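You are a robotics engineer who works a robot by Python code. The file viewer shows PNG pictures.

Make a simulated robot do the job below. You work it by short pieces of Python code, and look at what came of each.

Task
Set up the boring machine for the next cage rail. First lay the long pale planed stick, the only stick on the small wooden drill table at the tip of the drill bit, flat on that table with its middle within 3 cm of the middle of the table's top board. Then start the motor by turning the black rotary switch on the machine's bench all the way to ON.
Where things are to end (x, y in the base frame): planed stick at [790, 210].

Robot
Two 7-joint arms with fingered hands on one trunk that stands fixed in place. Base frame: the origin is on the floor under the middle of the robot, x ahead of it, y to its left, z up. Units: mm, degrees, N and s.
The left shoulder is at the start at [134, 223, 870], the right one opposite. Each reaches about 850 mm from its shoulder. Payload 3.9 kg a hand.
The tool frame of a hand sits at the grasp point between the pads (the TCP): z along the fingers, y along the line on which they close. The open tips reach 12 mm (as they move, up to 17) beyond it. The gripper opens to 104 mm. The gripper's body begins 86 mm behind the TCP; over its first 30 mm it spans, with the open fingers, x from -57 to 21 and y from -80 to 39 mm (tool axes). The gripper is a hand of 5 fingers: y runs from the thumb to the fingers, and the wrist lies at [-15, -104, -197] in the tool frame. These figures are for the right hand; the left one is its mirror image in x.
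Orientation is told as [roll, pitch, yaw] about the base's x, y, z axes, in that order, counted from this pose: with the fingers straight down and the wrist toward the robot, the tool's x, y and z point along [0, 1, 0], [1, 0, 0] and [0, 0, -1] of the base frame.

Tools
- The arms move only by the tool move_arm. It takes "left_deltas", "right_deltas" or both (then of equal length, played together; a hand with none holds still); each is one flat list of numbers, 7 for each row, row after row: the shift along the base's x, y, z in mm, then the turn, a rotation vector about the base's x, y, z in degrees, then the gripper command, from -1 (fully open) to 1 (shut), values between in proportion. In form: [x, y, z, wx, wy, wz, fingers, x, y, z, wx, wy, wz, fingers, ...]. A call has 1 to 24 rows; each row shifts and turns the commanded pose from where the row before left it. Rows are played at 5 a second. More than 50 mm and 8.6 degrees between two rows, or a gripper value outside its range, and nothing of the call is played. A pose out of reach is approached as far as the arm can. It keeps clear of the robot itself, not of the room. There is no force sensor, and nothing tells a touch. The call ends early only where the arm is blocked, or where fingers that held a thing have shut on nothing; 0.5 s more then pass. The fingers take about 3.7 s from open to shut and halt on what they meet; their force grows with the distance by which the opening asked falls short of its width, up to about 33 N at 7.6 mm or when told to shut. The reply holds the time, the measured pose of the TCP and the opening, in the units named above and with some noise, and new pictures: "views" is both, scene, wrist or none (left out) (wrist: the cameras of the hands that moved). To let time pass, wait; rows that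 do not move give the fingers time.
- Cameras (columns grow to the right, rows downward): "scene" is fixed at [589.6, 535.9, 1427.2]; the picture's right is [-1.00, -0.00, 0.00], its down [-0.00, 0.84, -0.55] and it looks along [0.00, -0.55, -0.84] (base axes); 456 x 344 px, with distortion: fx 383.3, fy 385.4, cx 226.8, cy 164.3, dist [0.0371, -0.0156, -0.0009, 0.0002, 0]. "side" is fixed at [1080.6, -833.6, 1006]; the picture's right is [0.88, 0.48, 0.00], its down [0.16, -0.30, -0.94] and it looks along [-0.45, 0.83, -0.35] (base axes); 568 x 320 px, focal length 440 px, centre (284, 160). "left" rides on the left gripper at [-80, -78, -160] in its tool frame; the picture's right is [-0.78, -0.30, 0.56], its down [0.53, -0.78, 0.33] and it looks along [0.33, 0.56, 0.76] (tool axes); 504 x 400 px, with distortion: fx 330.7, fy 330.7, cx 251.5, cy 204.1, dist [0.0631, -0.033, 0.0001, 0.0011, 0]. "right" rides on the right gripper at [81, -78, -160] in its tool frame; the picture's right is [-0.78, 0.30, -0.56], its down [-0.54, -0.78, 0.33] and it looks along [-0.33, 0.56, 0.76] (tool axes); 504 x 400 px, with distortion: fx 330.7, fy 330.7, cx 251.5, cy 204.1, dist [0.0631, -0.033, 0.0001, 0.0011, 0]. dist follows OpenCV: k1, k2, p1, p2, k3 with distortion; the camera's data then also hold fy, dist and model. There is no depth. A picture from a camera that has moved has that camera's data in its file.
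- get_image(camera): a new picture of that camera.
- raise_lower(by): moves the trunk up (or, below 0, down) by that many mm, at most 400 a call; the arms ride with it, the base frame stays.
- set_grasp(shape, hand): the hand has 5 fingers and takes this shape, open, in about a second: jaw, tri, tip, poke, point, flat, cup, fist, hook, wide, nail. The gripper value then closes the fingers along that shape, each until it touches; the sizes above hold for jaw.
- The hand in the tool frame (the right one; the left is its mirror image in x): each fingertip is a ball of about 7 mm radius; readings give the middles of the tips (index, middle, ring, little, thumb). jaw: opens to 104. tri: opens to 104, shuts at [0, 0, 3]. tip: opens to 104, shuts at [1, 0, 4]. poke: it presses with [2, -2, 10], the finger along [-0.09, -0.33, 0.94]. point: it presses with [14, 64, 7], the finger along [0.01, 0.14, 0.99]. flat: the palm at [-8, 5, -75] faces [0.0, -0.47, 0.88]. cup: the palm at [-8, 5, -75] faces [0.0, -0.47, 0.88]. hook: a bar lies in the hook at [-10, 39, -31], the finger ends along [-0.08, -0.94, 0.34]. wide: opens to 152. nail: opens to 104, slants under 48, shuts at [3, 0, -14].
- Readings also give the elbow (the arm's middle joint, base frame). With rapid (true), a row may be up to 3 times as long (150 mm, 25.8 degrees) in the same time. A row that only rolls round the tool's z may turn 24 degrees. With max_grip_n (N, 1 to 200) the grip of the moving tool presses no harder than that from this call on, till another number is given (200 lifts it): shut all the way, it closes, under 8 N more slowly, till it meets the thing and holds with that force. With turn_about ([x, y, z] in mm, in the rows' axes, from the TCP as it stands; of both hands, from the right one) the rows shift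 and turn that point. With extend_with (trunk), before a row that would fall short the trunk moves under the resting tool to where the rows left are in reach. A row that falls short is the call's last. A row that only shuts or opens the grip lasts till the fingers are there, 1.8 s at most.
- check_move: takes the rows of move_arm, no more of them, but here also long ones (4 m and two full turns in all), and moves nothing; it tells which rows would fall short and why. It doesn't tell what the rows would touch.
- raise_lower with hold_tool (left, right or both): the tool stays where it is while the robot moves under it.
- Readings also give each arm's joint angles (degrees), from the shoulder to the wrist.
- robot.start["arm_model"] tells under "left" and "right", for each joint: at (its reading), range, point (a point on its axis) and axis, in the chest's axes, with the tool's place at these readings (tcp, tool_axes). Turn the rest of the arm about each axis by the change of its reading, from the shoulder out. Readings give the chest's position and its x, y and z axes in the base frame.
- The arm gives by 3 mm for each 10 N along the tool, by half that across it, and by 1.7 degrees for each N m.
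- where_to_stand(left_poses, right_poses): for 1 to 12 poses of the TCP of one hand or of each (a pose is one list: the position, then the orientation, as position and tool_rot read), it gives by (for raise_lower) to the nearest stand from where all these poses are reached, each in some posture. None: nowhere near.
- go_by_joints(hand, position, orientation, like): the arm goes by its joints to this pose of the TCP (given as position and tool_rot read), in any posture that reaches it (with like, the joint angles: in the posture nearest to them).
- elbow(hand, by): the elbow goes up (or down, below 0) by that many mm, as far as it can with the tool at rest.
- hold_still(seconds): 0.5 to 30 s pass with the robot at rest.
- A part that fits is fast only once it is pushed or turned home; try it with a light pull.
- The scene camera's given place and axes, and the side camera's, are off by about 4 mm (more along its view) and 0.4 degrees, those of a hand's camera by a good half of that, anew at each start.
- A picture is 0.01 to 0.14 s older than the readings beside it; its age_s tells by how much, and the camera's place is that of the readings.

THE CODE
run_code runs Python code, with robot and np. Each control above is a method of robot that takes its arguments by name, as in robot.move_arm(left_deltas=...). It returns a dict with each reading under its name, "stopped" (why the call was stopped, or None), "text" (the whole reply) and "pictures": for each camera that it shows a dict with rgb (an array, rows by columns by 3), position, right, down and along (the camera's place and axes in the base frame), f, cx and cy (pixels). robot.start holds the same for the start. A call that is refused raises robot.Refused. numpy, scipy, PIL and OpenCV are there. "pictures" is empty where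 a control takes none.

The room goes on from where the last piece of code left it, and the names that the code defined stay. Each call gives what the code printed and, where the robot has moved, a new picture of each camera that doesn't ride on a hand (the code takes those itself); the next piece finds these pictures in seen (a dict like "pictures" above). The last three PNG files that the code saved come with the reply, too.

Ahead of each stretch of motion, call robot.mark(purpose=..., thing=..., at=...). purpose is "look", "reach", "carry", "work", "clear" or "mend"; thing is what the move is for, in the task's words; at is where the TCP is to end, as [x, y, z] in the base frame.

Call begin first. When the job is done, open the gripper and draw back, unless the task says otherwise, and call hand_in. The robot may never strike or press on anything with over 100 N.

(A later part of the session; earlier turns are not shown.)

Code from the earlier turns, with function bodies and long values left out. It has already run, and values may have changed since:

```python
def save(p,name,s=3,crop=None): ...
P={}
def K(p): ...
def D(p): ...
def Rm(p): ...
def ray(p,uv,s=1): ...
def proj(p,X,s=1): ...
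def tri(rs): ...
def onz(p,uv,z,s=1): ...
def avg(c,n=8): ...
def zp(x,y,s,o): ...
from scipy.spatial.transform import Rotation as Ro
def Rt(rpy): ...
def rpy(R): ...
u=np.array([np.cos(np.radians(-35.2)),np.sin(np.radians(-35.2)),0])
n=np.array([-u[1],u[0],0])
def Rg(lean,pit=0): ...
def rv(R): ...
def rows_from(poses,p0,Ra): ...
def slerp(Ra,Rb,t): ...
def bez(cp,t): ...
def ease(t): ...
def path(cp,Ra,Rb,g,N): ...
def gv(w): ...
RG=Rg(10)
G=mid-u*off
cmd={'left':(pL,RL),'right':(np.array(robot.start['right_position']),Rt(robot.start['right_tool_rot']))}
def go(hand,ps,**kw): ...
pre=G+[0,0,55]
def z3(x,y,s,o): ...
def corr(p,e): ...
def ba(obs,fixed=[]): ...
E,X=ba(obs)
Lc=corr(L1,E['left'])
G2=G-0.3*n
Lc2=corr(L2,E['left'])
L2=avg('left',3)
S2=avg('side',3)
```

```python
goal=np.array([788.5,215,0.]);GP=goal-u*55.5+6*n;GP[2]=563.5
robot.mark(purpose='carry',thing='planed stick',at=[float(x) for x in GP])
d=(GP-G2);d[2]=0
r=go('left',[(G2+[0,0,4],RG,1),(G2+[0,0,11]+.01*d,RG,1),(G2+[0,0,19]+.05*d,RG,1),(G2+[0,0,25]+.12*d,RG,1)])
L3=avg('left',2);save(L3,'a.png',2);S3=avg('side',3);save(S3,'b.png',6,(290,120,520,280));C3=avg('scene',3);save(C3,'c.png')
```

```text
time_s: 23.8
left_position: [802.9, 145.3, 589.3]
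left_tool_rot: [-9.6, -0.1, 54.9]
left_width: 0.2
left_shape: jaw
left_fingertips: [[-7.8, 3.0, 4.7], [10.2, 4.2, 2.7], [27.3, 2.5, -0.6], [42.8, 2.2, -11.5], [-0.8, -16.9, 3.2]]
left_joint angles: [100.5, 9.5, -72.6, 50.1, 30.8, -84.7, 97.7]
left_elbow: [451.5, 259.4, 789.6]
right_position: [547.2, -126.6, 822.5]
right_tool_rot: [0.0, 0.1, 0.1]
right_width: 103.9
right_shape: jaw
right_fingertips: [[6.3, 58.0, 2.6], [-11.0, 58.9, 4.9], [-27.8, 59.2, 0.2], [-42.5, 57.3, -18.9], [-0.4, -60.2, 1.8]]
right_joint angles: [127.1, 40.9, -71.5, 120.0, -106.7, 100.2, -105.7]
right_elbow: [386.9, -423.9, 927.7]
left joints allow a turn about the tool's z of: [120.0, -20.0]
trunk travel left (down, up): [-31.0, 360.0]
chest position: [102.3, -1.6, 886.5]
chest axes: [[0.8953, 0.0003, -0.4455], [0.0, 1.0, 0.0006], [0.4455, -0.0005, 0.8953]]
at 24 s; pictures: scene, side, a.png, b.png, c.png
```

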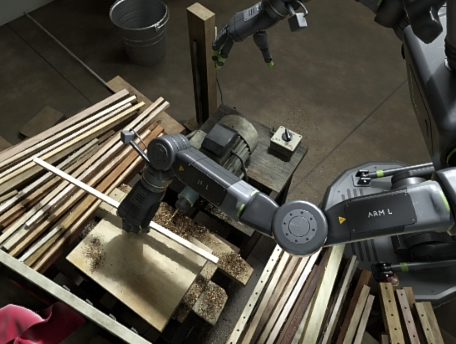

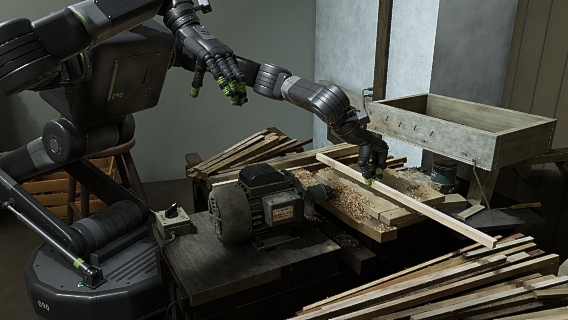

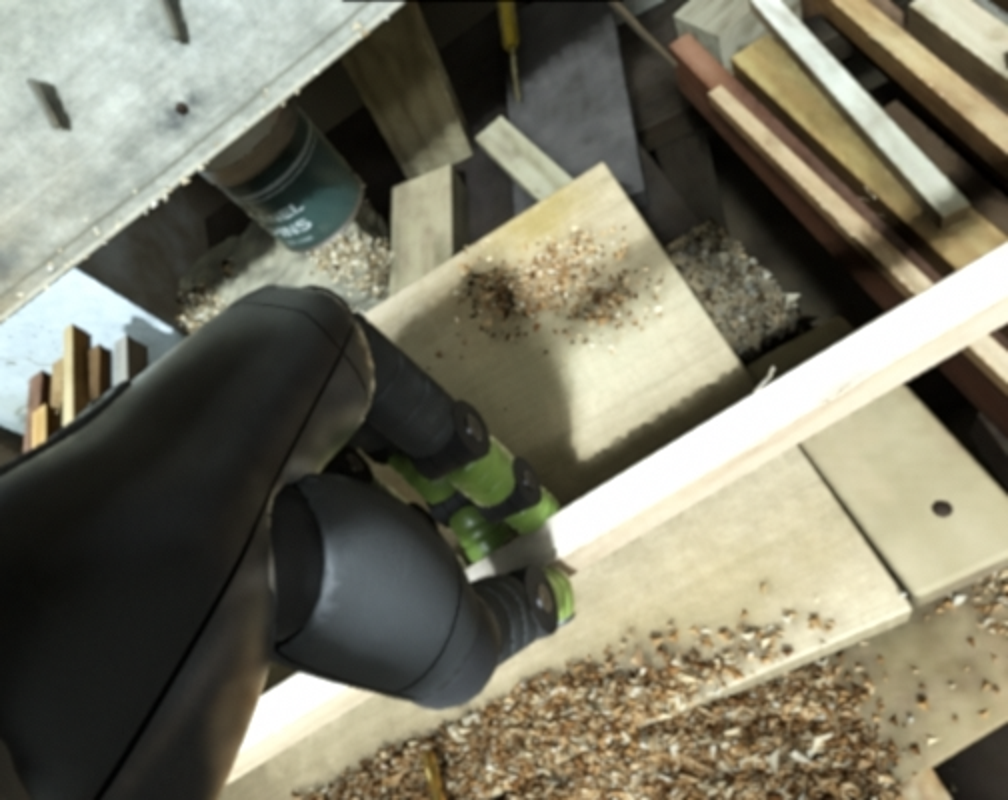

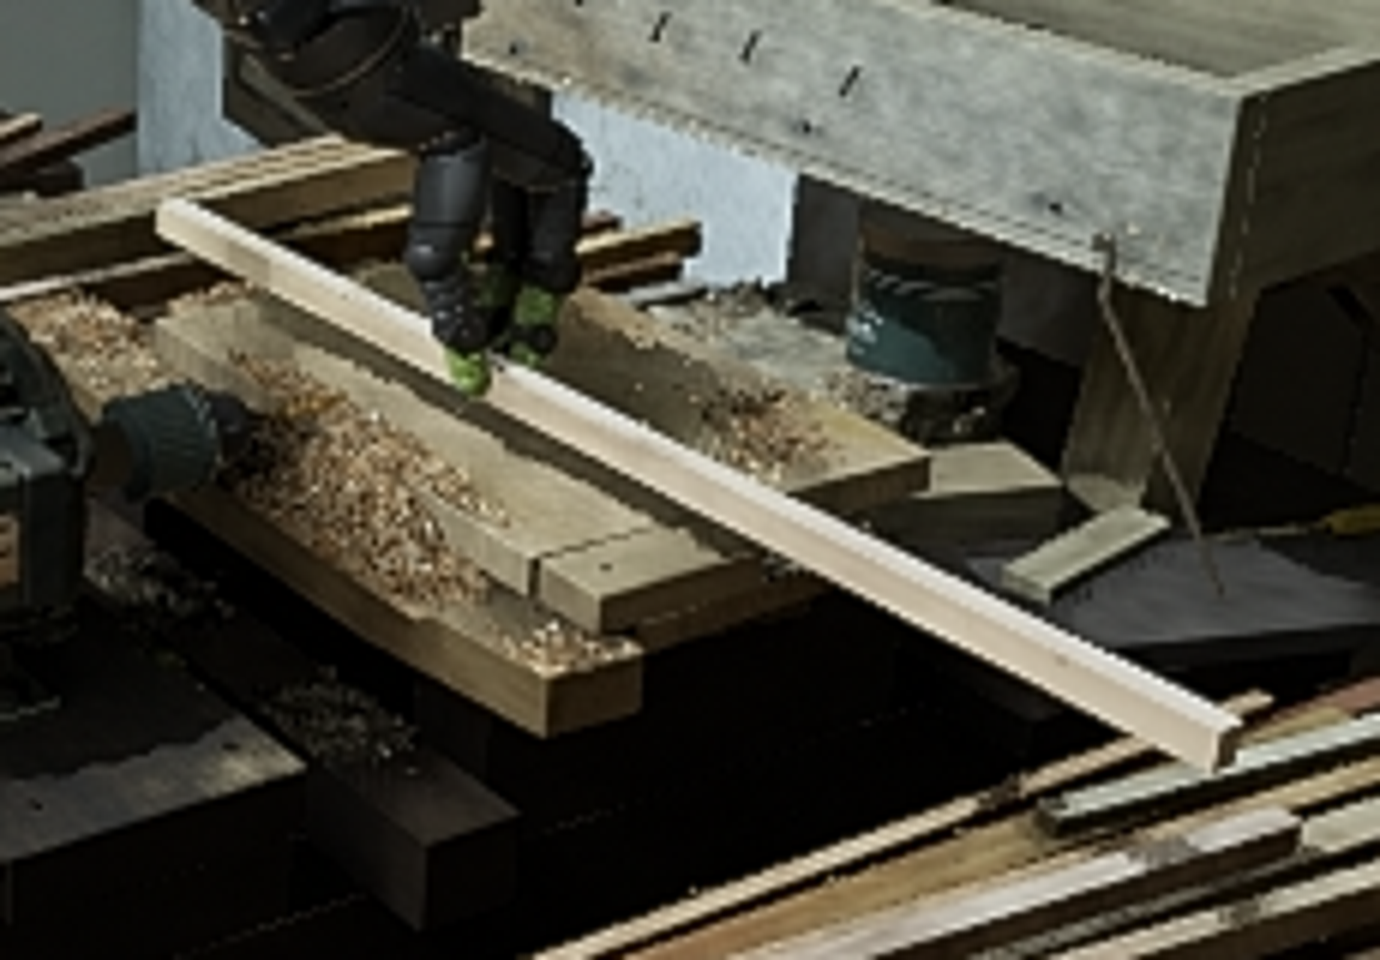

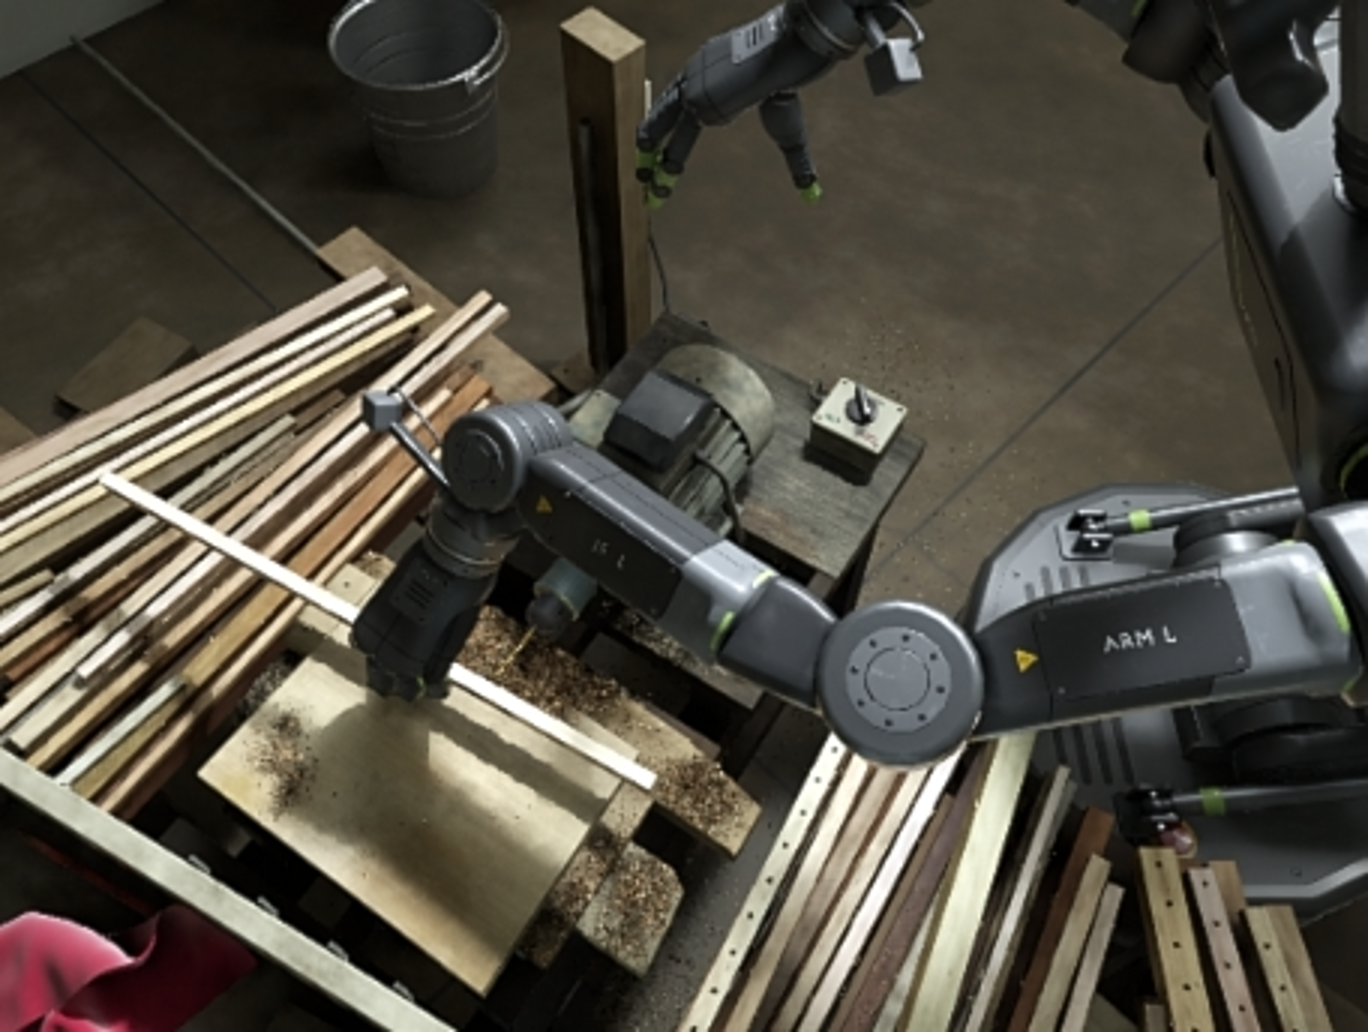

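```python
Sc=corr(P['side'],E['side']);Cc=corr(P['scene'],E['scene'])
a=tri([ray(Cc,(651,783),3),ray(Sc,zp(168,201,6,(290,120)))]);b=tri([ray(Cc,(104,477),3),ray(Sc,zp(1231,725,6,(290,120)))])
print(a,b);a=a[0];b=b[0];m=(a+b)/2;v=b-a
print(m,np.linalg.norm(v),np.degrees(np.arctan2(v[1],v[0])),np.degrees(np.arcsin(v[2]/np.linalg.norm(v))))
```

```text
(array([605.4, 250.5, 593. ]), [0.6, 0.6]) (array([1086.9,  -24.3,  587.7]), [0.3, 0.3])
[846.1 113.1 590.3] 554.4168157072639 -29.713182664196765 -0.5433122939313221
at 24 s; pictures: none, as the robot has not moved
```

```python
Rz=lambda a:Ro.from_euler('z',a,degrees=True).as_matrix()
RP=Rz(-4)@RG
GP=goal-Rz(-4)@(m-np.array(r['left_position']));GP[2]=562.5
robot.mark(purpose='carry',thing='planed stick',at=[float(x) for x in GP])
p0=cmd['left'][0]
ps=path([p0,GP+[0,0,35],GP+[0,0,25],GP],RG,RP,1,10)
print(robot.check_move(left_deltas=rows_from(ps,*cmd['left']))['text'])
r=go('left',ps)
L3=avg('left',2);save(L3,'a.png',2);S3=avg('side',3);save(S3,'b.png',6,(270,120,500,280));C3=avg('scene',3);save(C3,'c.png')
```

```text
every row is in reach
left fingertips at the last pose, as now bent (base frame): [[756.0, 248.0, 560.0], [743.0, 259.0, 560.0], [728.0, 268.0, 559.0], [714.0, 279.0, 568.0], [738.0, 235.0, 561.0]]
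time_s: 26.0
left_position: [747.5, 249.4, 563.2]
left_tool_rot: [-9.6, 0.0, 50.7]
left_width: 0.2
left_shape: jaw
left_fingertips: [[-5.5, 4.0, 3.8], [10.9, 2.8, 2.9], [26.9, 1.5, 0.0], [42.8, 2.2, -11.5], [-0.8, -16.9, 3.2]]
left_joint angles: [92.6, 32.3, -71.0, 76.6, 31.6, -83.7, 96.7]
left_elbow: [398.2, 385.2, 762.3]
right_position: [547.5, -125.8, 823.0]
right_tool_rot: [-0.1, 0.1, 0.1]
right_width: 103.9
right_shape: jaw
right_fingertips: [[6.3, 58.0, 2.6], [-11.0, 58.9, 4.9], [-27.8, 59.2, 0.2], [-42.5, 57.3, -18.9], [-0.4, -60.2, 1.8]]
right_joint angles: [127.1, 40.9, -71.5, 119.9, -106.8, 100.1, -105.7]
right_elbow: [386.9, -423.9, 927.7]
left joints allow a turn about the tool's z of: [140.0, -60.0]
trunk travel left (down, up): [-31.0, 360.0]
chest position: [102.6, 0.9, 886.6]
chest axes: [[0.8957, 0.0, -0.4447], [0.0, 1.0, -0.0001], [0.4447, 0.0001, 0.8957]]
at 26 s; pictures: scene, side, a.png, b.png, c.png
```

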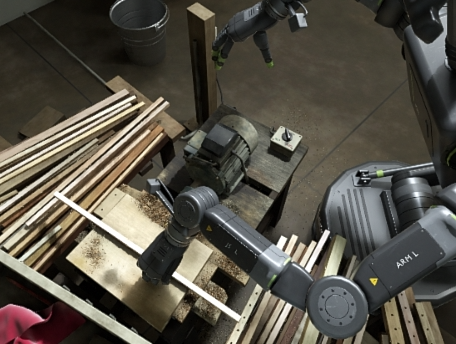

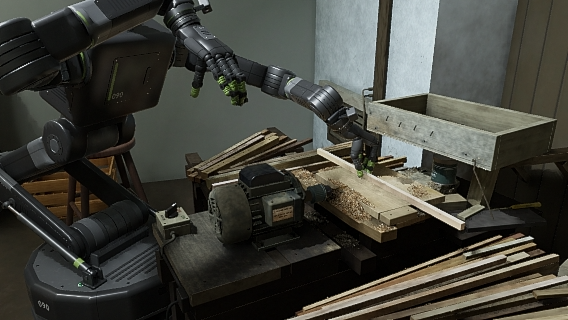

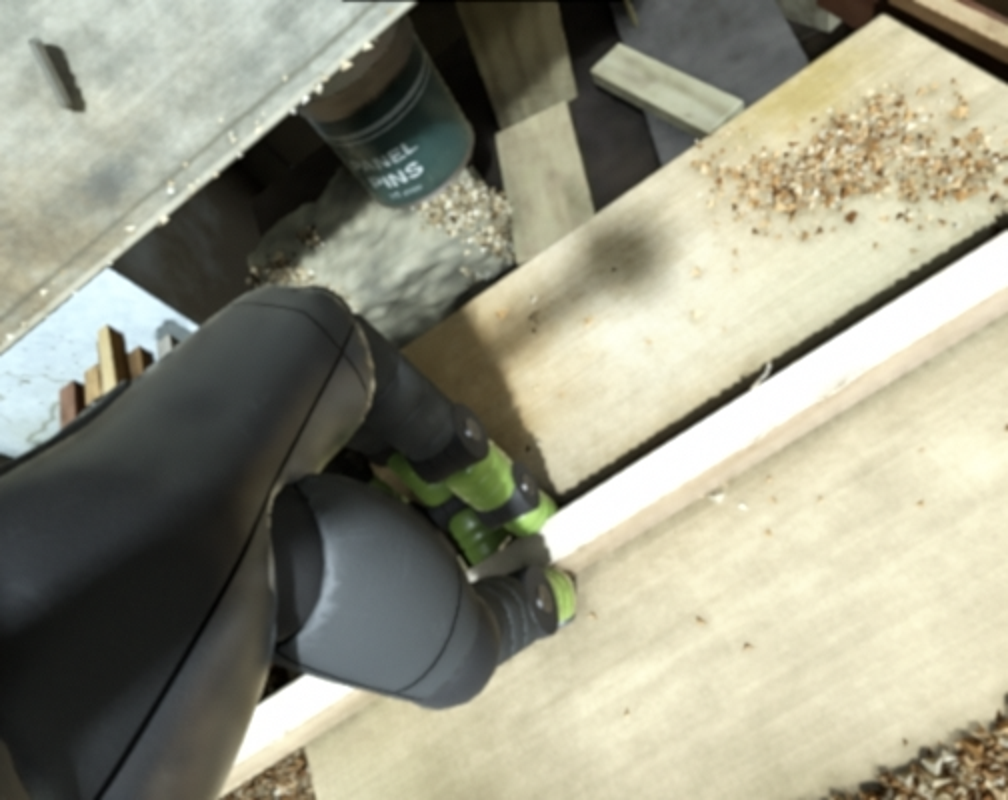

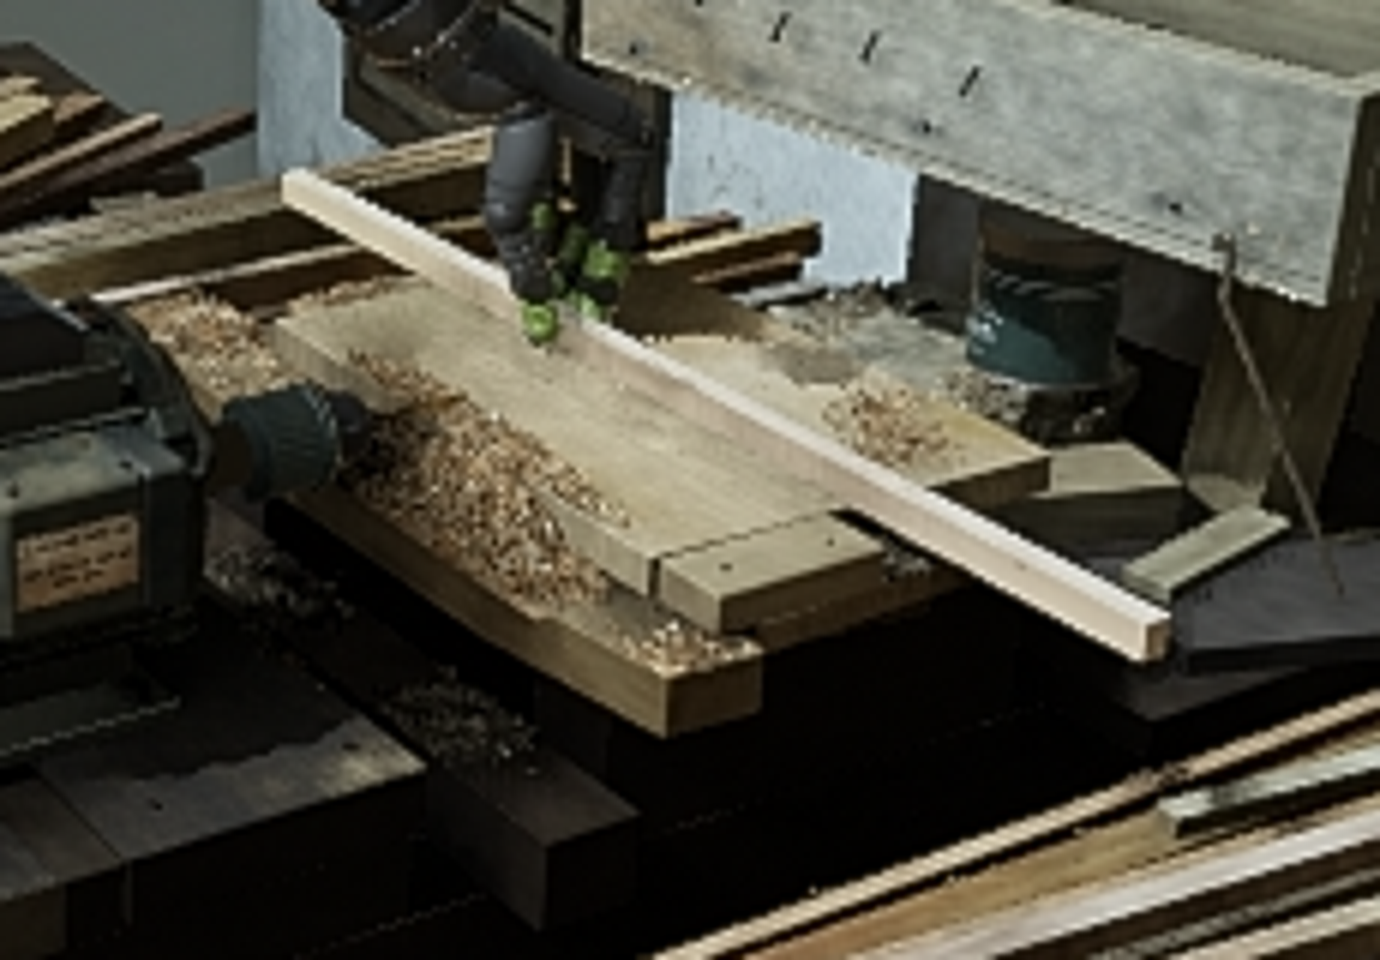

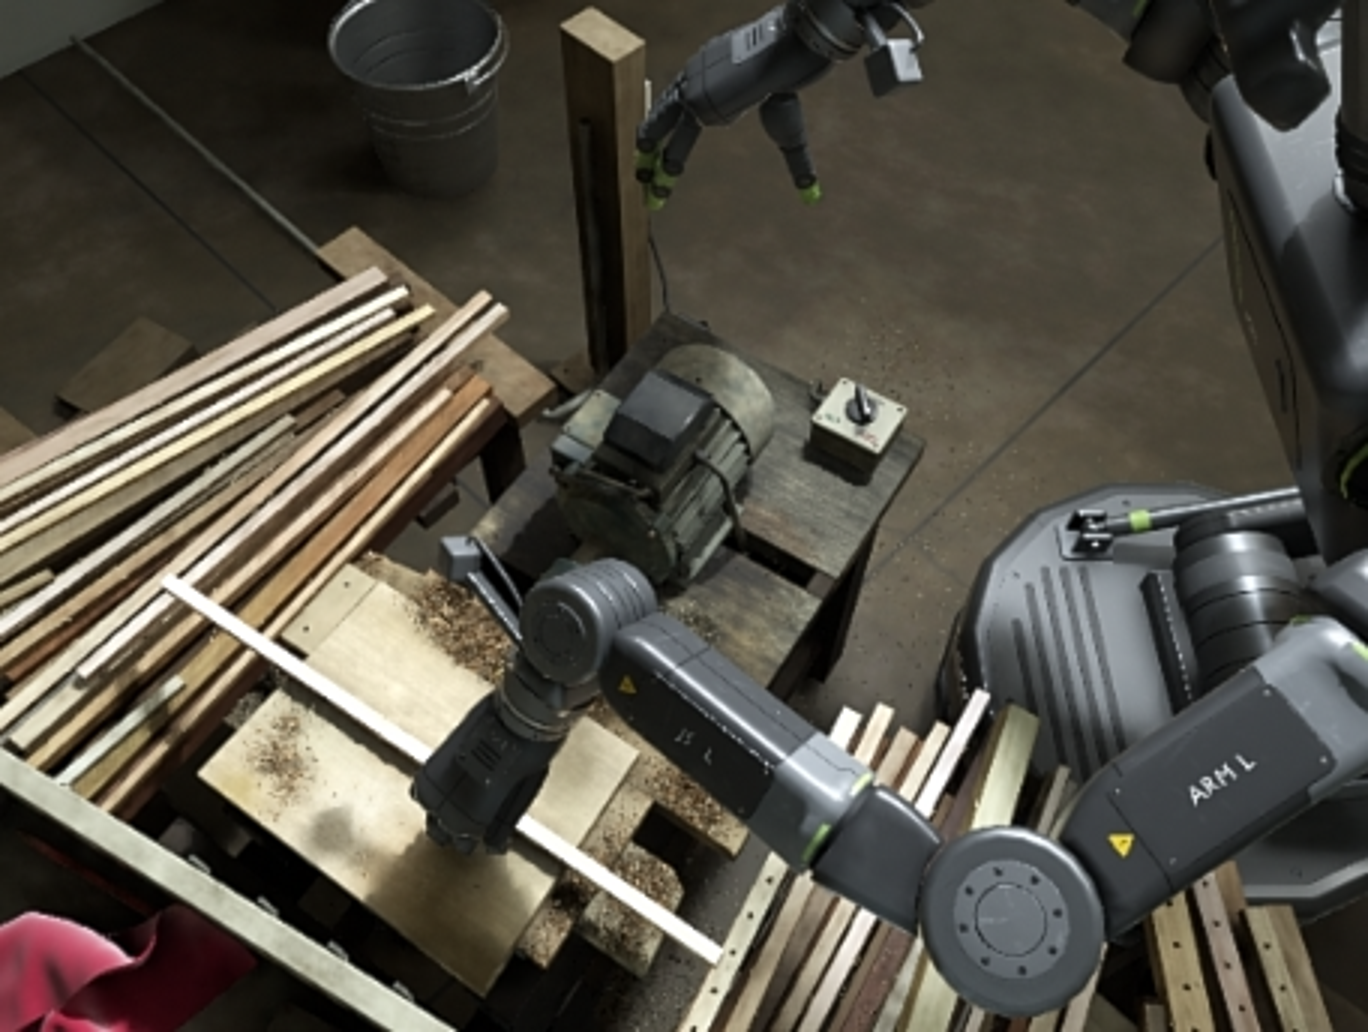

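```python
a=tri([ray(Cc,(719,958),3),ray(Sc,zp(292,171,6,(270,120)))]);b=tri([ray(Cc,(166,580),3),ray(Sc,zp(1159,622,6,(270,120)))])
print(a,b,(a[0]+b[0])/2)
f=lambda a,b:tri([ray(Cc,zp(*a,12,(255,110))),ray(Sc,zp(*b,12,(140,190)))])
t=f((378,222),(316,250));h=f((412,340),(430,155));print(t,h)
v=h[0]-t[0];print(np.degrees(np.arctan2(v[1],v[0])),np.linalg.norm(v))
KC=(X['s2']+X['s3'])/2;print(KC)
for nm,a,b in [('ON',(270,352),(520,323)),('OFF',(412,432),(470,240))]:
    q=f(a,b)[0];print(nm,q,np.degrees(np.arctan2(*(q-KC)[[1,0]])))
for a,b in [((310,187),(278,435)),((575,317),(185,268)),((187,357),(603,352)),((452,495),(495,203))]: print(f(a,b))
save(C3,'a.png',16,(262,118,312,165));save(S3,'b.png',16,(148,195,198,240))
print('motor', tri([ray(Cc,(715,405),3),ray(corr(P['right'],E['right']),(285,760),3)]),tri([ray(Cc,(655,370),3),ray(corr(P['right'],E['right']),(443,685),3)]))
```

```text
(array([556.1, 366.9, 565.6]), [0.5, 0.5]) (array([1021.7,   64.5,  564.3]), [1.2, 1.2]) [788.9 215.7 564.9]
(array([ 409.3, -161.9,  545.9]), [0.3, 0.3]) (array([ 404.7, -123.9,  549. ]), [0.4, 0.4])
96.88792477540056 38.353073491248466
[ 408.2 -142.7  525.6]
ON [ 435.7 -137.   525.8] 11.735997431156324
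OFF [ 402.8 -113.5  525.5] 100.55265135271453
(array([ 421.8, -190.1,  523.2]), [0.8, 0.8])
(array([ 359.6, -148.9,  524.5]), [0.4, 0.4])
(array([ 455.8, -136.6,  524.4]), [0.4, 0.4])
(array([394.4, -96.1, 524.2]), [0.0, 0.0])
motor (array([559.4, -61.2, 649.3]), [5.4, 5.4]) (array([607.2, -91.6, 655.8]), [1.3, 1.3])
at 26 s; pictures: a.png, b.png
```

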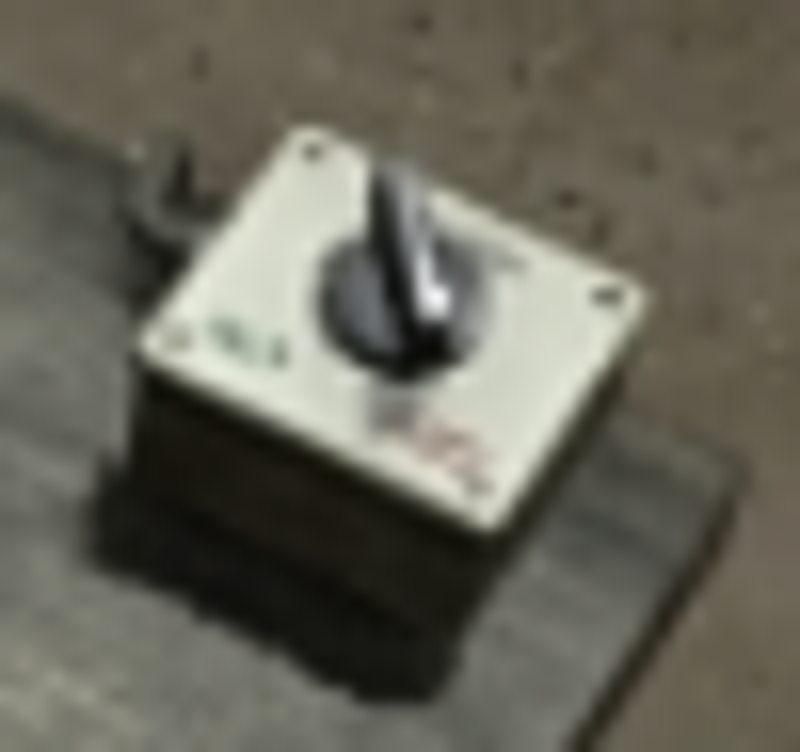

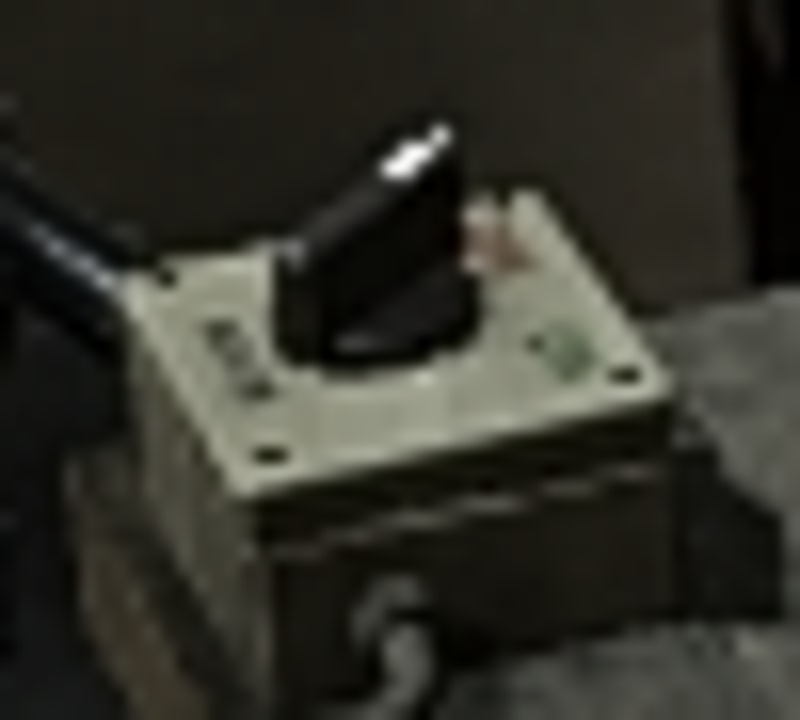

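```python
KG=np.array([408,-143,545.])
for hand in ('left','right'):
    for ys in ([11.5,-10,-35,-60,-85],[191.5,160,130,95]):
        print(hand,ys,robot.where_to_stand(**{hand+'_poses':[list(KG)+[0,0,y] for y in ys]})['text'])
p0,Ra=cmd['right']
ps=[(KG+[0,0,120],Rt([0,0,11.5]),0),(KG+[0,0,60],Rt([0,0,11.5]),0)]+[(KG,Rt([0,0,y]),0) for y in np.arange(11.5,-90,-10)]
print(robot.check_move(right_deltas=rows_from(ps,p0,Ra))['text'])
ps=[(GP+[0,0,80],RP,0),(np.array([560,120,680]),Rt([0,0,30]),0),(np.array([440,-20,660]),Rt([0,0,20]),0)]+ps[1:]
print(robot.check_move(left_deltas=rows_from(ps,*cmd['left']))['text'])
```

```text
left [11.5, -10, -35, -60, -85] by: 0.0
left [191.5, 160, 130, 95] by: None
right [11.5, -10, -35, -60, -85] by: 100.0
right [191.5, 160, 130, 95] by: 0.0
right hand would fall short: row 1, 2, 3, 4, 5, 6, 7, 8, 9 (row 1: joint 4 at its end (1 is at the shoulder); short by 75.0 mm and 4.0 degrees; another posture of the arm reaches the last pose; with extend_with the robot looks for a place from which the rows are in reach)
right fingertips at the last pose, as now bent (base frame): [[415.0, -202.0, 544.0], [398.0, -203.0, 543.0], [381.0, -204.0, 547.0], [366.0, -202.0, 566.0], [406.0, -85.0, 545.0]]
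every row is in reach
left fingertips at the last pose, as now bent (base frame): [[402.0, -148.0, 542.0], [419.0, -146.0, 543.0], [435.0, -144.0, 546.0], [451.0, -144.0, 558.0], [407.0, -127.0, 543.0]]
at 26 s; pictures: scene, side
```

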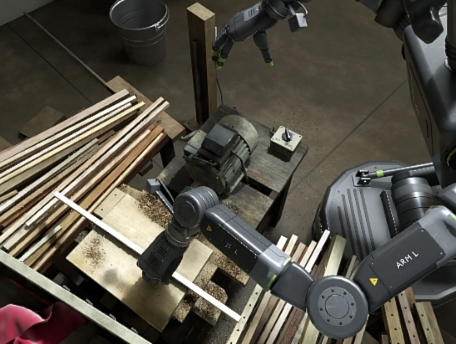

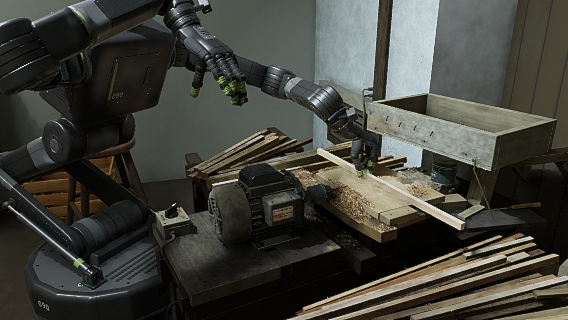

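```python
p0,Ra=cmd['right']
for dz in (70,100,140):
  for dx in (0,30,60):
    Kq=KG+[dx,0,-dz]
    ps=[(Kq+[40,0,150],Rt([0,0,8]),0),(Kq+[0,0,55],Rt([0,0,11.5]),0)]+[(Kq+Rz(y)@[0,9,0],Rt([0,0,y]),0) for y in np.arange(11.5,-110,-10)]
    print(dz,dx,robot.check_move(right_deltas=rows_from(ps,p0,Ra))['text'].split('\n')[0])
Rc=corr(P['right'],E['right'])
for z in (560,590,620): print(z,[onz(Cc,uv,z,3) for uv in [(775,420),(765,385),(745,362)]],[onz(Rc,uv,z,3) for uv in [(165,935),(220,1040),(270,1057),(400,1005)]])
```

```text
70 0 right hand would fall short: row 1, 2, 3, 4 (row 1: joint 4 at its end (1 is at the shoulder); short by 35.0 mm and 1.0 degrees; another posture of the arm reaches the last pose; with extend_with the robot looks for a place from which the rows are in reach)
70 30 right hand would fall short: row 3, 4 (row 3: joint 5 at its end (1 is at the shoulder); short by 32.0 mm and 0.0 degrees; another posture of the arm reaches the last pose; with extend_with the robot looks for a place from which the rows are in reach)
70 60 right hand would fall short: row 3 (row 3: joint 5 at its end (1 is at the shoulder); short by 7.0 mm and 0.0 degrees; another posture of the arm reaches the last pose; with extend_with the robot looks for a place from which the rows are in reach)
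100 0 right hand would fall short: row 1, 2, 3, 4, 5 (row 1: joint 4 at its end (1 is at the shoulder); short by 26.0 mm and 1.0 degrees; another posture of the arm reaches the last pose; with extend_with the robot looks for a place from which the rows are in reach)
100 30 right hand would fall short: row 3, 4 (row 3: joint 5 at its end (1 is at the shoulder); short by 58.0 mm and 1.0 degrees; another posture of the arm reaches the last pose; with extend_with the robot looks for a place from which the rows are in reach)
100 60 right hand would fall short: row 3, 4 (row 3: joint 5 at its end (1 is at the shoulder); short by 37.0 mm and 0.0 degrees; another posture of the arm reaches the last pose; with extend_with the robot looks for a place from which the rows are in reach)
140 0 right hand would fall short: row 2, 3, 4, 5 (row 2: joint 5 at its end (1 is at the shoulder); short by 58.0 mm and 2.0 degrees; another posture of the arm reaches the last pose; with extend_with the robot looks for a place from which the rows are in reach)
140 30 right hand would fall short: row 2, 3, 4, 5 (row 2: joint 5 at its end (1 is at the shoulder); short by 38.0 mm and 1.0 degrees; another posture of the arm reaches the last pose; with extend_with the robot looks for a place from which the rows are in reach)
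140 60 right hand would fall short: row 2, 3, 4, 5 (row 2: joint 5 at its end (1 is at the shoulder); short by 18.0 mm and 1.0 degrees; another posture of the arm reaches the last pose; with extend_with the robot looks for a place from which the rows are in reach)
560 [array([ 494.9, -108.9,  560. ]), array([ 502.7, -150.4,  560. ]), array([ 521. , -178.7,  560. ])] [array([518.4, -66.6, 560. ]), array([ 495.6, -101. ,  560. ]), array([ 496.5, -118.9,  560. ]), array([ 527.9, -152.4,  560. ])]
590 [array([498.1, -86.5, 590. ]), array([ 505.6, -126.7,  590. ]), array([ 523.3, -153.9,  590. ])] [array([515. , -65.2, 590. ]), array([493.9, -97.2, 590. ]), array([ 494.7, -113.8,  590. ]), array([ 523.9, -144.9,  590. ])]
620 [array([501.3, -64.2, 620. ]), array([ 508.5, -102.9,  620. ]), array([ 525.6, -129.1,  620. ])] [array([511.6, -63.9, 620. ]), array([492.1, -93.4, 620. ]), array([ 492.8, -108.7,  620. ]), array([ 519.8, -137.5,  620. ])]
at 26 s; pictures: scene, side
```

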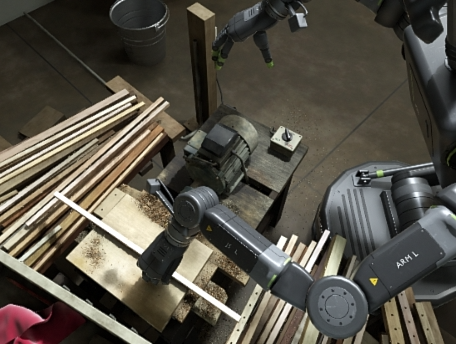

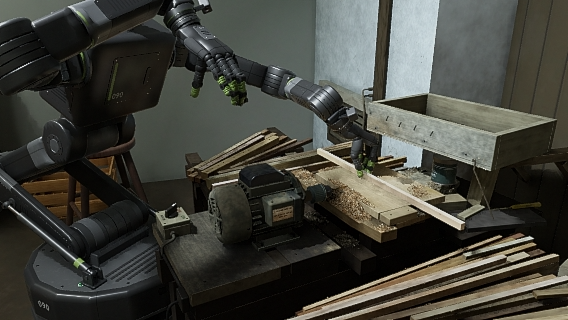

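```python
from scipy.interpolate import CubicSpline
RK=Rt([0,0,11.5]);preK=np.array([408,-143,592.])
def spl(wp,N):
    wp=np.array(wp,float);s=np.r_[0,np.cumsum(np.linalg.norm(np.diff(wp,axis=0),axis=1))];cs=CubicSpline(s,wp,bc_type='natural')
    ts=[.2*(i/N)+.8*(3*(i/N)**2-2*(i/N)**3) for i in range(1,N+1)]
    return [(cs(t*s[-1]),t) for t in ts]
wp=[GP,GP+[-1,0,22],GP+[-25,-5,52],[620,212,628],[490,120,622],[422,0,610],preK]
psK=[(p,slerp(RP,RK,np.clip((t-.06)/.9,0,1)),gv(40)) for p,t in spl(wp,22)]
ax0=np.array([735,147,562.]);axd=np.array([-.553,-.833,0])
def dmot(q):
    s=np.clip((q-ax0)@axd,150,345);return np.linalg.norm(q-ax0-s*axd)-85
def dseg(q,a,b):
    a=np.array(a,float);b=np.array(b,float);s=np.clip((q-a)@(b-a)/((b-a)@(b-a)),0,1);return np.linalg.norm(q-a-s*(b-a))
for p,R,g in psK:
    cam=p+R@[-80,-78,-160];w=p+R@[15,-104,-197]
    print(p,'motor',round(min(dmot(p+R@np.array(t)) for t in [(-15,50,-20),(-20,55,-70),(50,50,-30),(-10,-40,0),(-80,-78,-160)])),'thumbR',round(dseg(cam,[487,-125,822],[490,-125,920])),round(dseg(w,[487,-125,822],[490,-125,920])),w)
turn=[(KG,Rt([0,0,y]),0) for y in (11.5,-105)]
print(robot.check_move(left_deltas=rows_from(psK+turn,*cmd['left']))['text'])
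```

```text
[747.9 250.3 571.2] motor 122 thumbR 386 366 [644.3 200.6 762.6]
[746.5 250.1 585. ] motor 122 thumbR 383 364 [642.8 200.4 776.4]
[737.4 248.3 601.5] motor 120 thumbR 373 357 [633.6 199.  792.9]
[719.1 244.3 616.7] motor 115 thumbR 354 346 [614.6 196.8 808.3]
[694.6 238.  626.7] motor 108 thumbR 332 334 [589.4 192.6 818.3]
[665.3 229.1 630.2] motor 101 thumbR 306 319 [559.5 186.2 822. ]
[632.8 217.3 629. ] motor 95 thumbR 277 305 [526.3 177.  821. ]
[599.2 202.3 626.7] motor 94 thumbR 249 290 [492.1 164.8 818.9]
[566.3 183.9 625.2] motor 98 thumbR 220 276 [458.7 149.3 817.7]
[534.8 161.9 624.1] motor 106 thumbR 193 262 [426.9 130.4 817. ]
[505.7 136.4 623. ] motor 97 thumbR 168 250 [397.6 108.1 816.2]
[479.5 107.7 621.1] motor 91 thumbR 147 238 [371.4  82.5 814.8]
[456.9  76.4 618.4] motor 89 thumbR 132 226 [348.9  54.3 812.5]
[438.7  43.6 615. ] motor 83 thumbR 125 216 [330.9  24.5 809.6]
[425.3  10.7 611.3] motor 74 thumbR 126 208 [317.9  -5.6 806.3]
[416.8 -21.1 607.5] motor 61 thumbR 133 200 [309.9 -34.8 803. ]
[412.  -51.  603.8] motor 47 thumbR 143 193 [305.6 -62.2 799.7]
[409.7 -78.  600.4] motor 33 thumbR 155 189 [303.8 -87.1 796.7]
[ 408.6 -101.3  597.4] motor 21 thumbR 167 187 [ 303.3 -108.6  794.1]
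[ 408.2 -120.4  594.9] motor 15 thumbR 179 186 [ 303.3 -126.4  791.9]
[ 408.1 -134.4  593.1] motor 13 thumbR 187 187 [ 303.2 -140.5  790.1]
[ 408. -143.  592.] motor 13 thumbR 192 188 [ 303.1 -149.   789. ]
every row is in reach
left fingertips at the last pose, as now bent (base frame): [[401.0, -146.0, 542.0], [418.0, -149.0, 543.0], [434.0, -152.0, 546.0], [449.0, -157.0, 558.0], [411.0, -127.0, 543.0]]
at 26 s; pictures: scene, side
```

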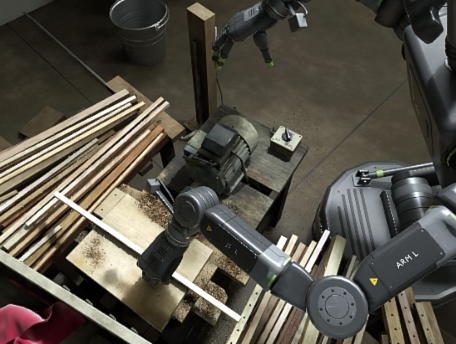

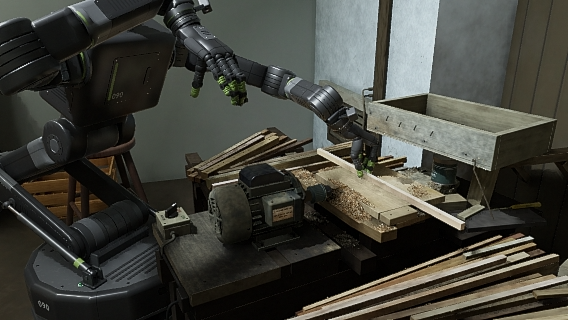

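```python
UP=GP+[-6,-2,42]
robot.mark(purpose='clear',thing='planed stick',at=[float(x) for x in UP])
r=go('left',[(GP,RP,gv(38))]+path([GP,GP+[0,0,28],UP],RP,RP,gv(38),4))
L3=avg('left',2);save(L3,'a.png',2);S3=avg('side',3);save(S3,'b.png',6,(270,120,500,280));C3=avg('scene',3);save(C3,'c.png')
```

```text
time_s: 28.7
left_position: [742.3, 248.7, 604.2]
left_tool_rot: [-9.5, 0.0, 50.7]
left_width: 38.3
left_shape: jaw
left_fingertips: [[-5.4, 25.6, 3.6], [11.4, 25.3, 4.3], [28.0, 27.4, 0.6], [42.7, 28.1, -11.8], [0.1, -26.8, 2.5]]
left_joint angles: [95.9, 33.8, -70.1, 80.6, 34.2, -88.6, 95.8]
left_elbow: [402.1, 390.3, 776.5]
right_position: [547.5, -125.8, 822.8]
right_tool_rot: [-0.1, 0.2, 0.1]
right_width: 103.9
right_shape: jaw
right_fingertips: [[6.3, 58.0, 2.6], [-11.0, 58.9, 4.9], [-27.8, 59.2, 0.2], [-42.5, 57.3, -18.9], [-0.4, -60.2, 1.8]]
right_joint angles: [127.0, 40.9, -71.6, 119.9, -106.8, 100.1, -105.7]
right_elbow: [386.9, -423.9, 927.7]
left joints allow a turn about the tool's z of: [140.0, -70.0]
trunk travel left (down, up): [-31.0, 360.0]
chest position: [102.4, 0.9, 886.8]
chest axes: [[0.8959, -0.0001, -0.4443], [0.0, 1.0, -0.0001], [0.4443, 0.0001, 0.8959]]
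at 29 s; pictures: scene, side, a.png, b.png, c.png
```

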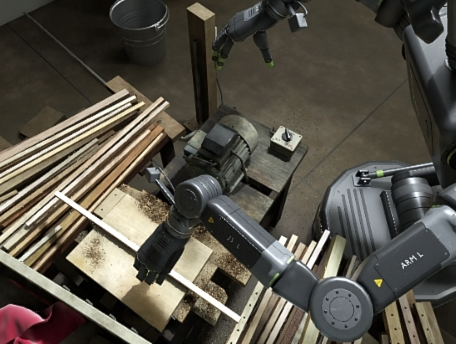

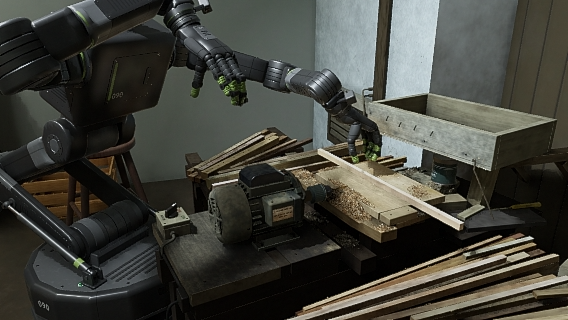

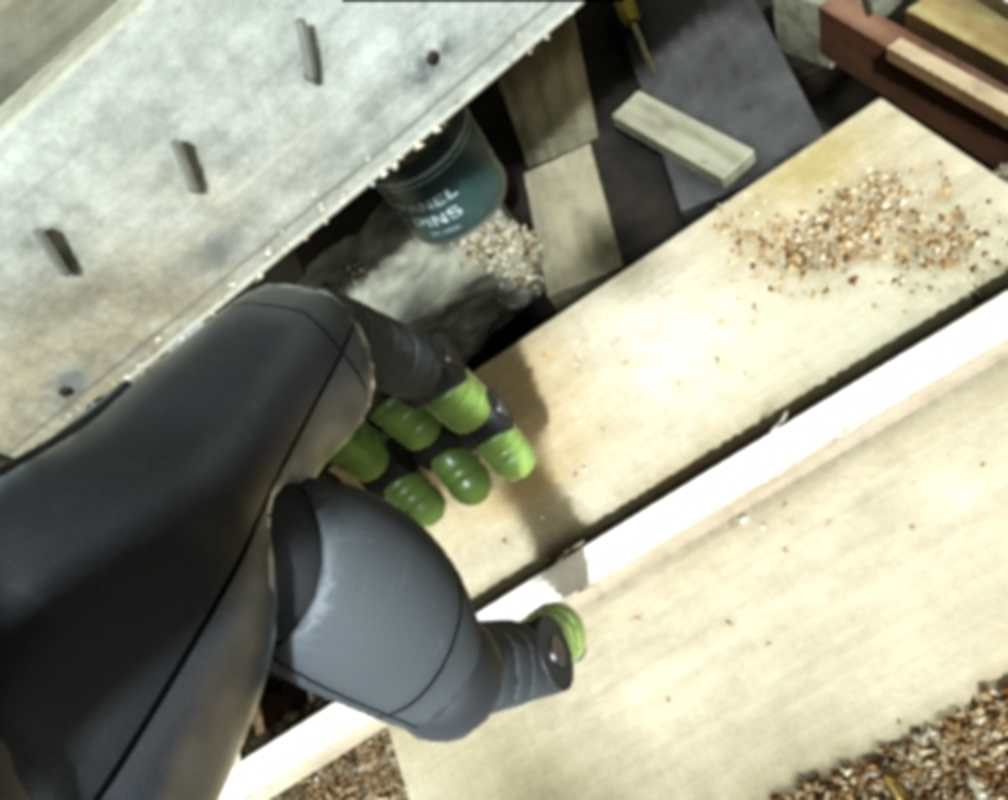

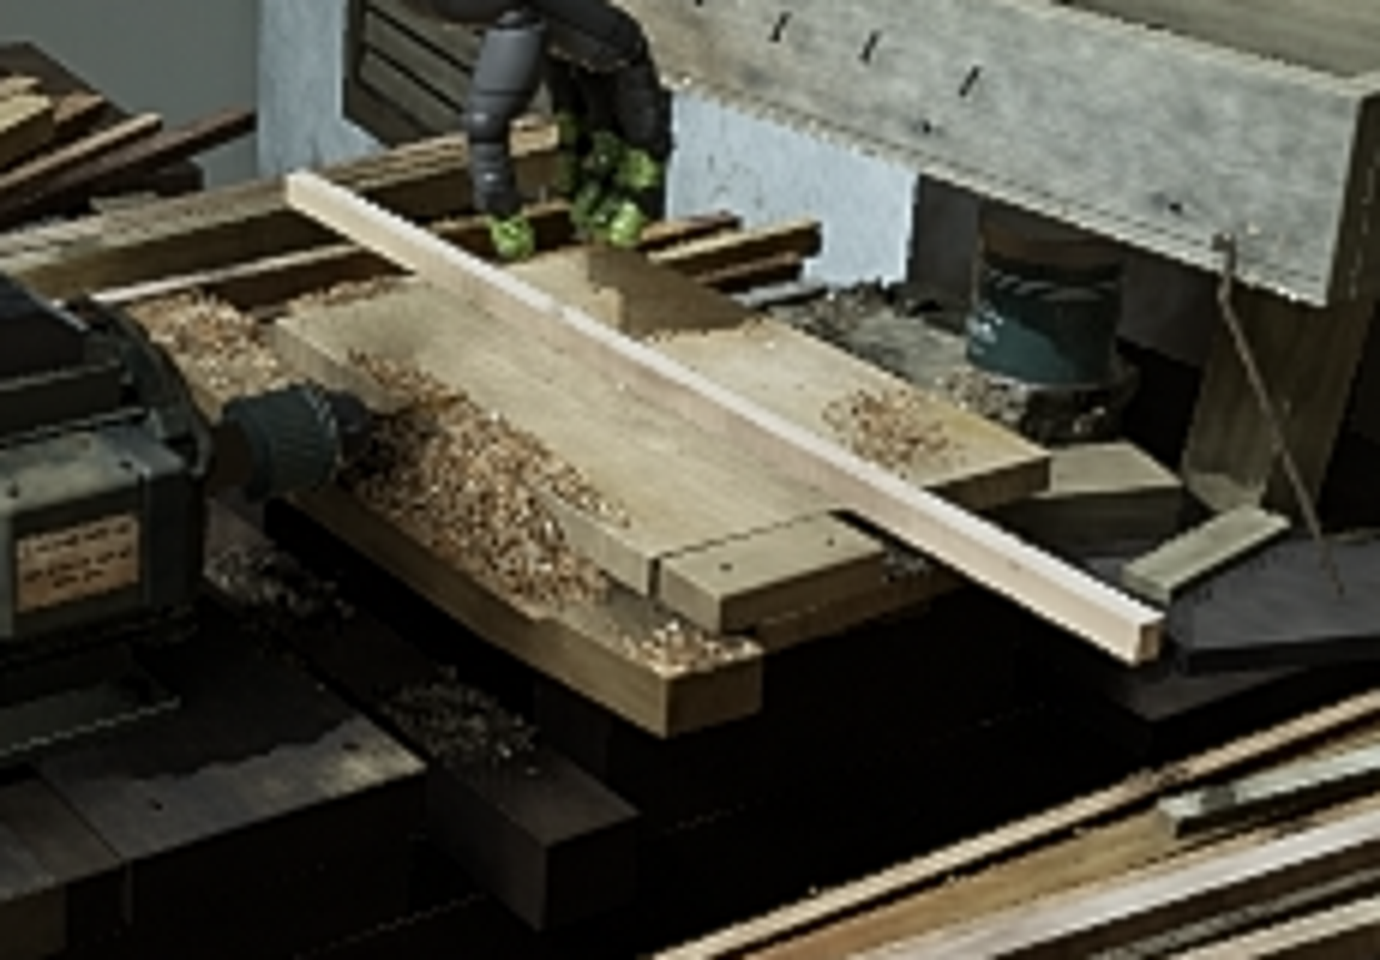

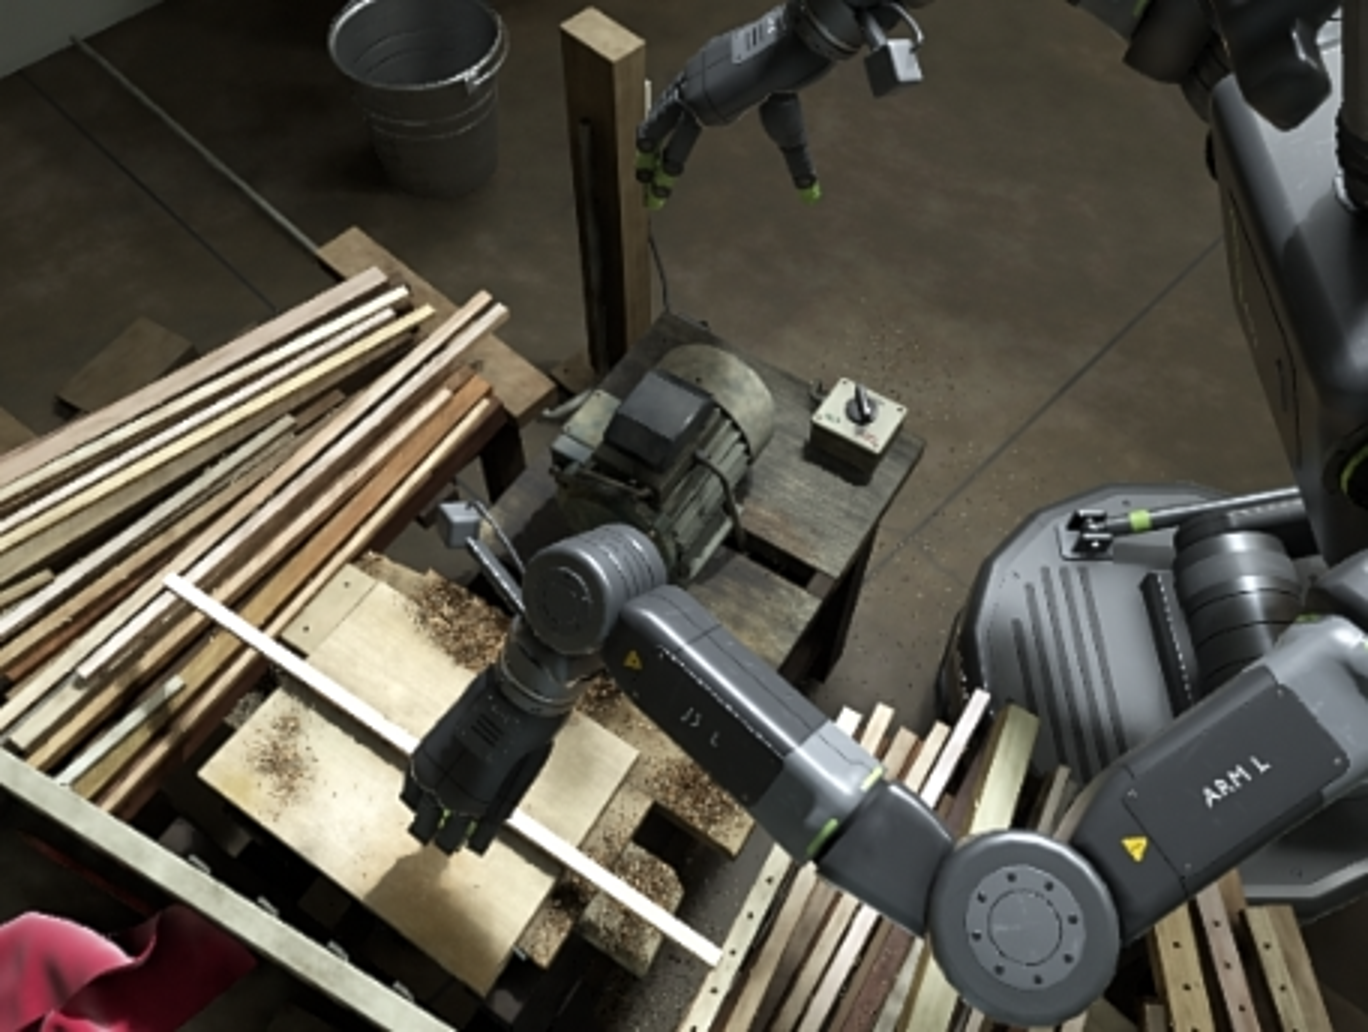

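```python
preK=np.array([403,-130,590.])
wp=[UP,[700,239,621],[620,212,627],[490,120,622],[422,0,612],preK]
psK=[(p,slerp(RP,RK,t),gv(38)) for p,t in spl(wp,19)]
c=robot.check_move(left_deltas=rows_from(psK+turn,*cmd['left']))['text'];print(c)
assert c.startswith('every')
robot.mark(purpose='reach',thing='black rotary switch',at=[408.,-143.,544.])
r=go('left',psK)
L4=avg('left',4);save(L4,'a.png',3);S4=avg('side',3);save(S4,'b.png',6,(90,100,290,260));C4=avg('scene',3);save(C4,'c.png',6,(200,40,380,190))
```

```text
every row is in reach
left fingertips at the last pose, as now bent (base frame): [[395.0, -167.0, 542.0], [412.0, -172.0, 542.0], [428.0, -177.0, 545.0], [442.0, -182.0, 558.0], [415.0, -118.0, 543.0]]
time_s: 33.1
left_position: [404.0, -130.6, 590.2]
left_tool_rot: [0.4, -0.2, 11.4]
left_width: 38.3
left_shape: jaw
left_fingertips: [[-5.4, 25.6, 3.6], [11.4, 25.3, 4.3], [28.0, 27.4, 0.6], [42.7, 28.1, -11.8], [0.1, -26.8, 2.5]]
left_joint angles: [105.3, -13.5, -98.8, 108.1, 49.9, -112.9, 128.8]
left_elbow: [442.2, 127.3, 808.6]
right_position: [547.0, -126.8, 823.1]
right_tool_rot: [0.0, 0.1, 0.1]
right_width: 103.9
right_shape: jaw
right_fingertips: [[6.3, 58.0, 2.6], [-11.0, 58.9, 4.9], [-27.8, 59.2, 0.2], [-42.5, 57.3, -18.9], [-0.4, -60.2, 1.8]]
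right_joint angles: [127.0, 40.8, -71.6, 119.8, -106.8, 100.1, -105.7]
right_elbow: [386.9, -423.9, 927.7]
left joints allow a turn about the tool's z of: [100.0, -30.0]
trunk travel left (down, up): [-31.0, 360.0]
chest position: [102.2, -1.9, 887.4]
chest axes: [[0.896, 0.0007, -0.4441], [0.0, 1.0, 0.0016], [0.4441, -0.0014, 0.896]]
at 33 s; pictures: scene, side, a.png, b.png, c.png
```

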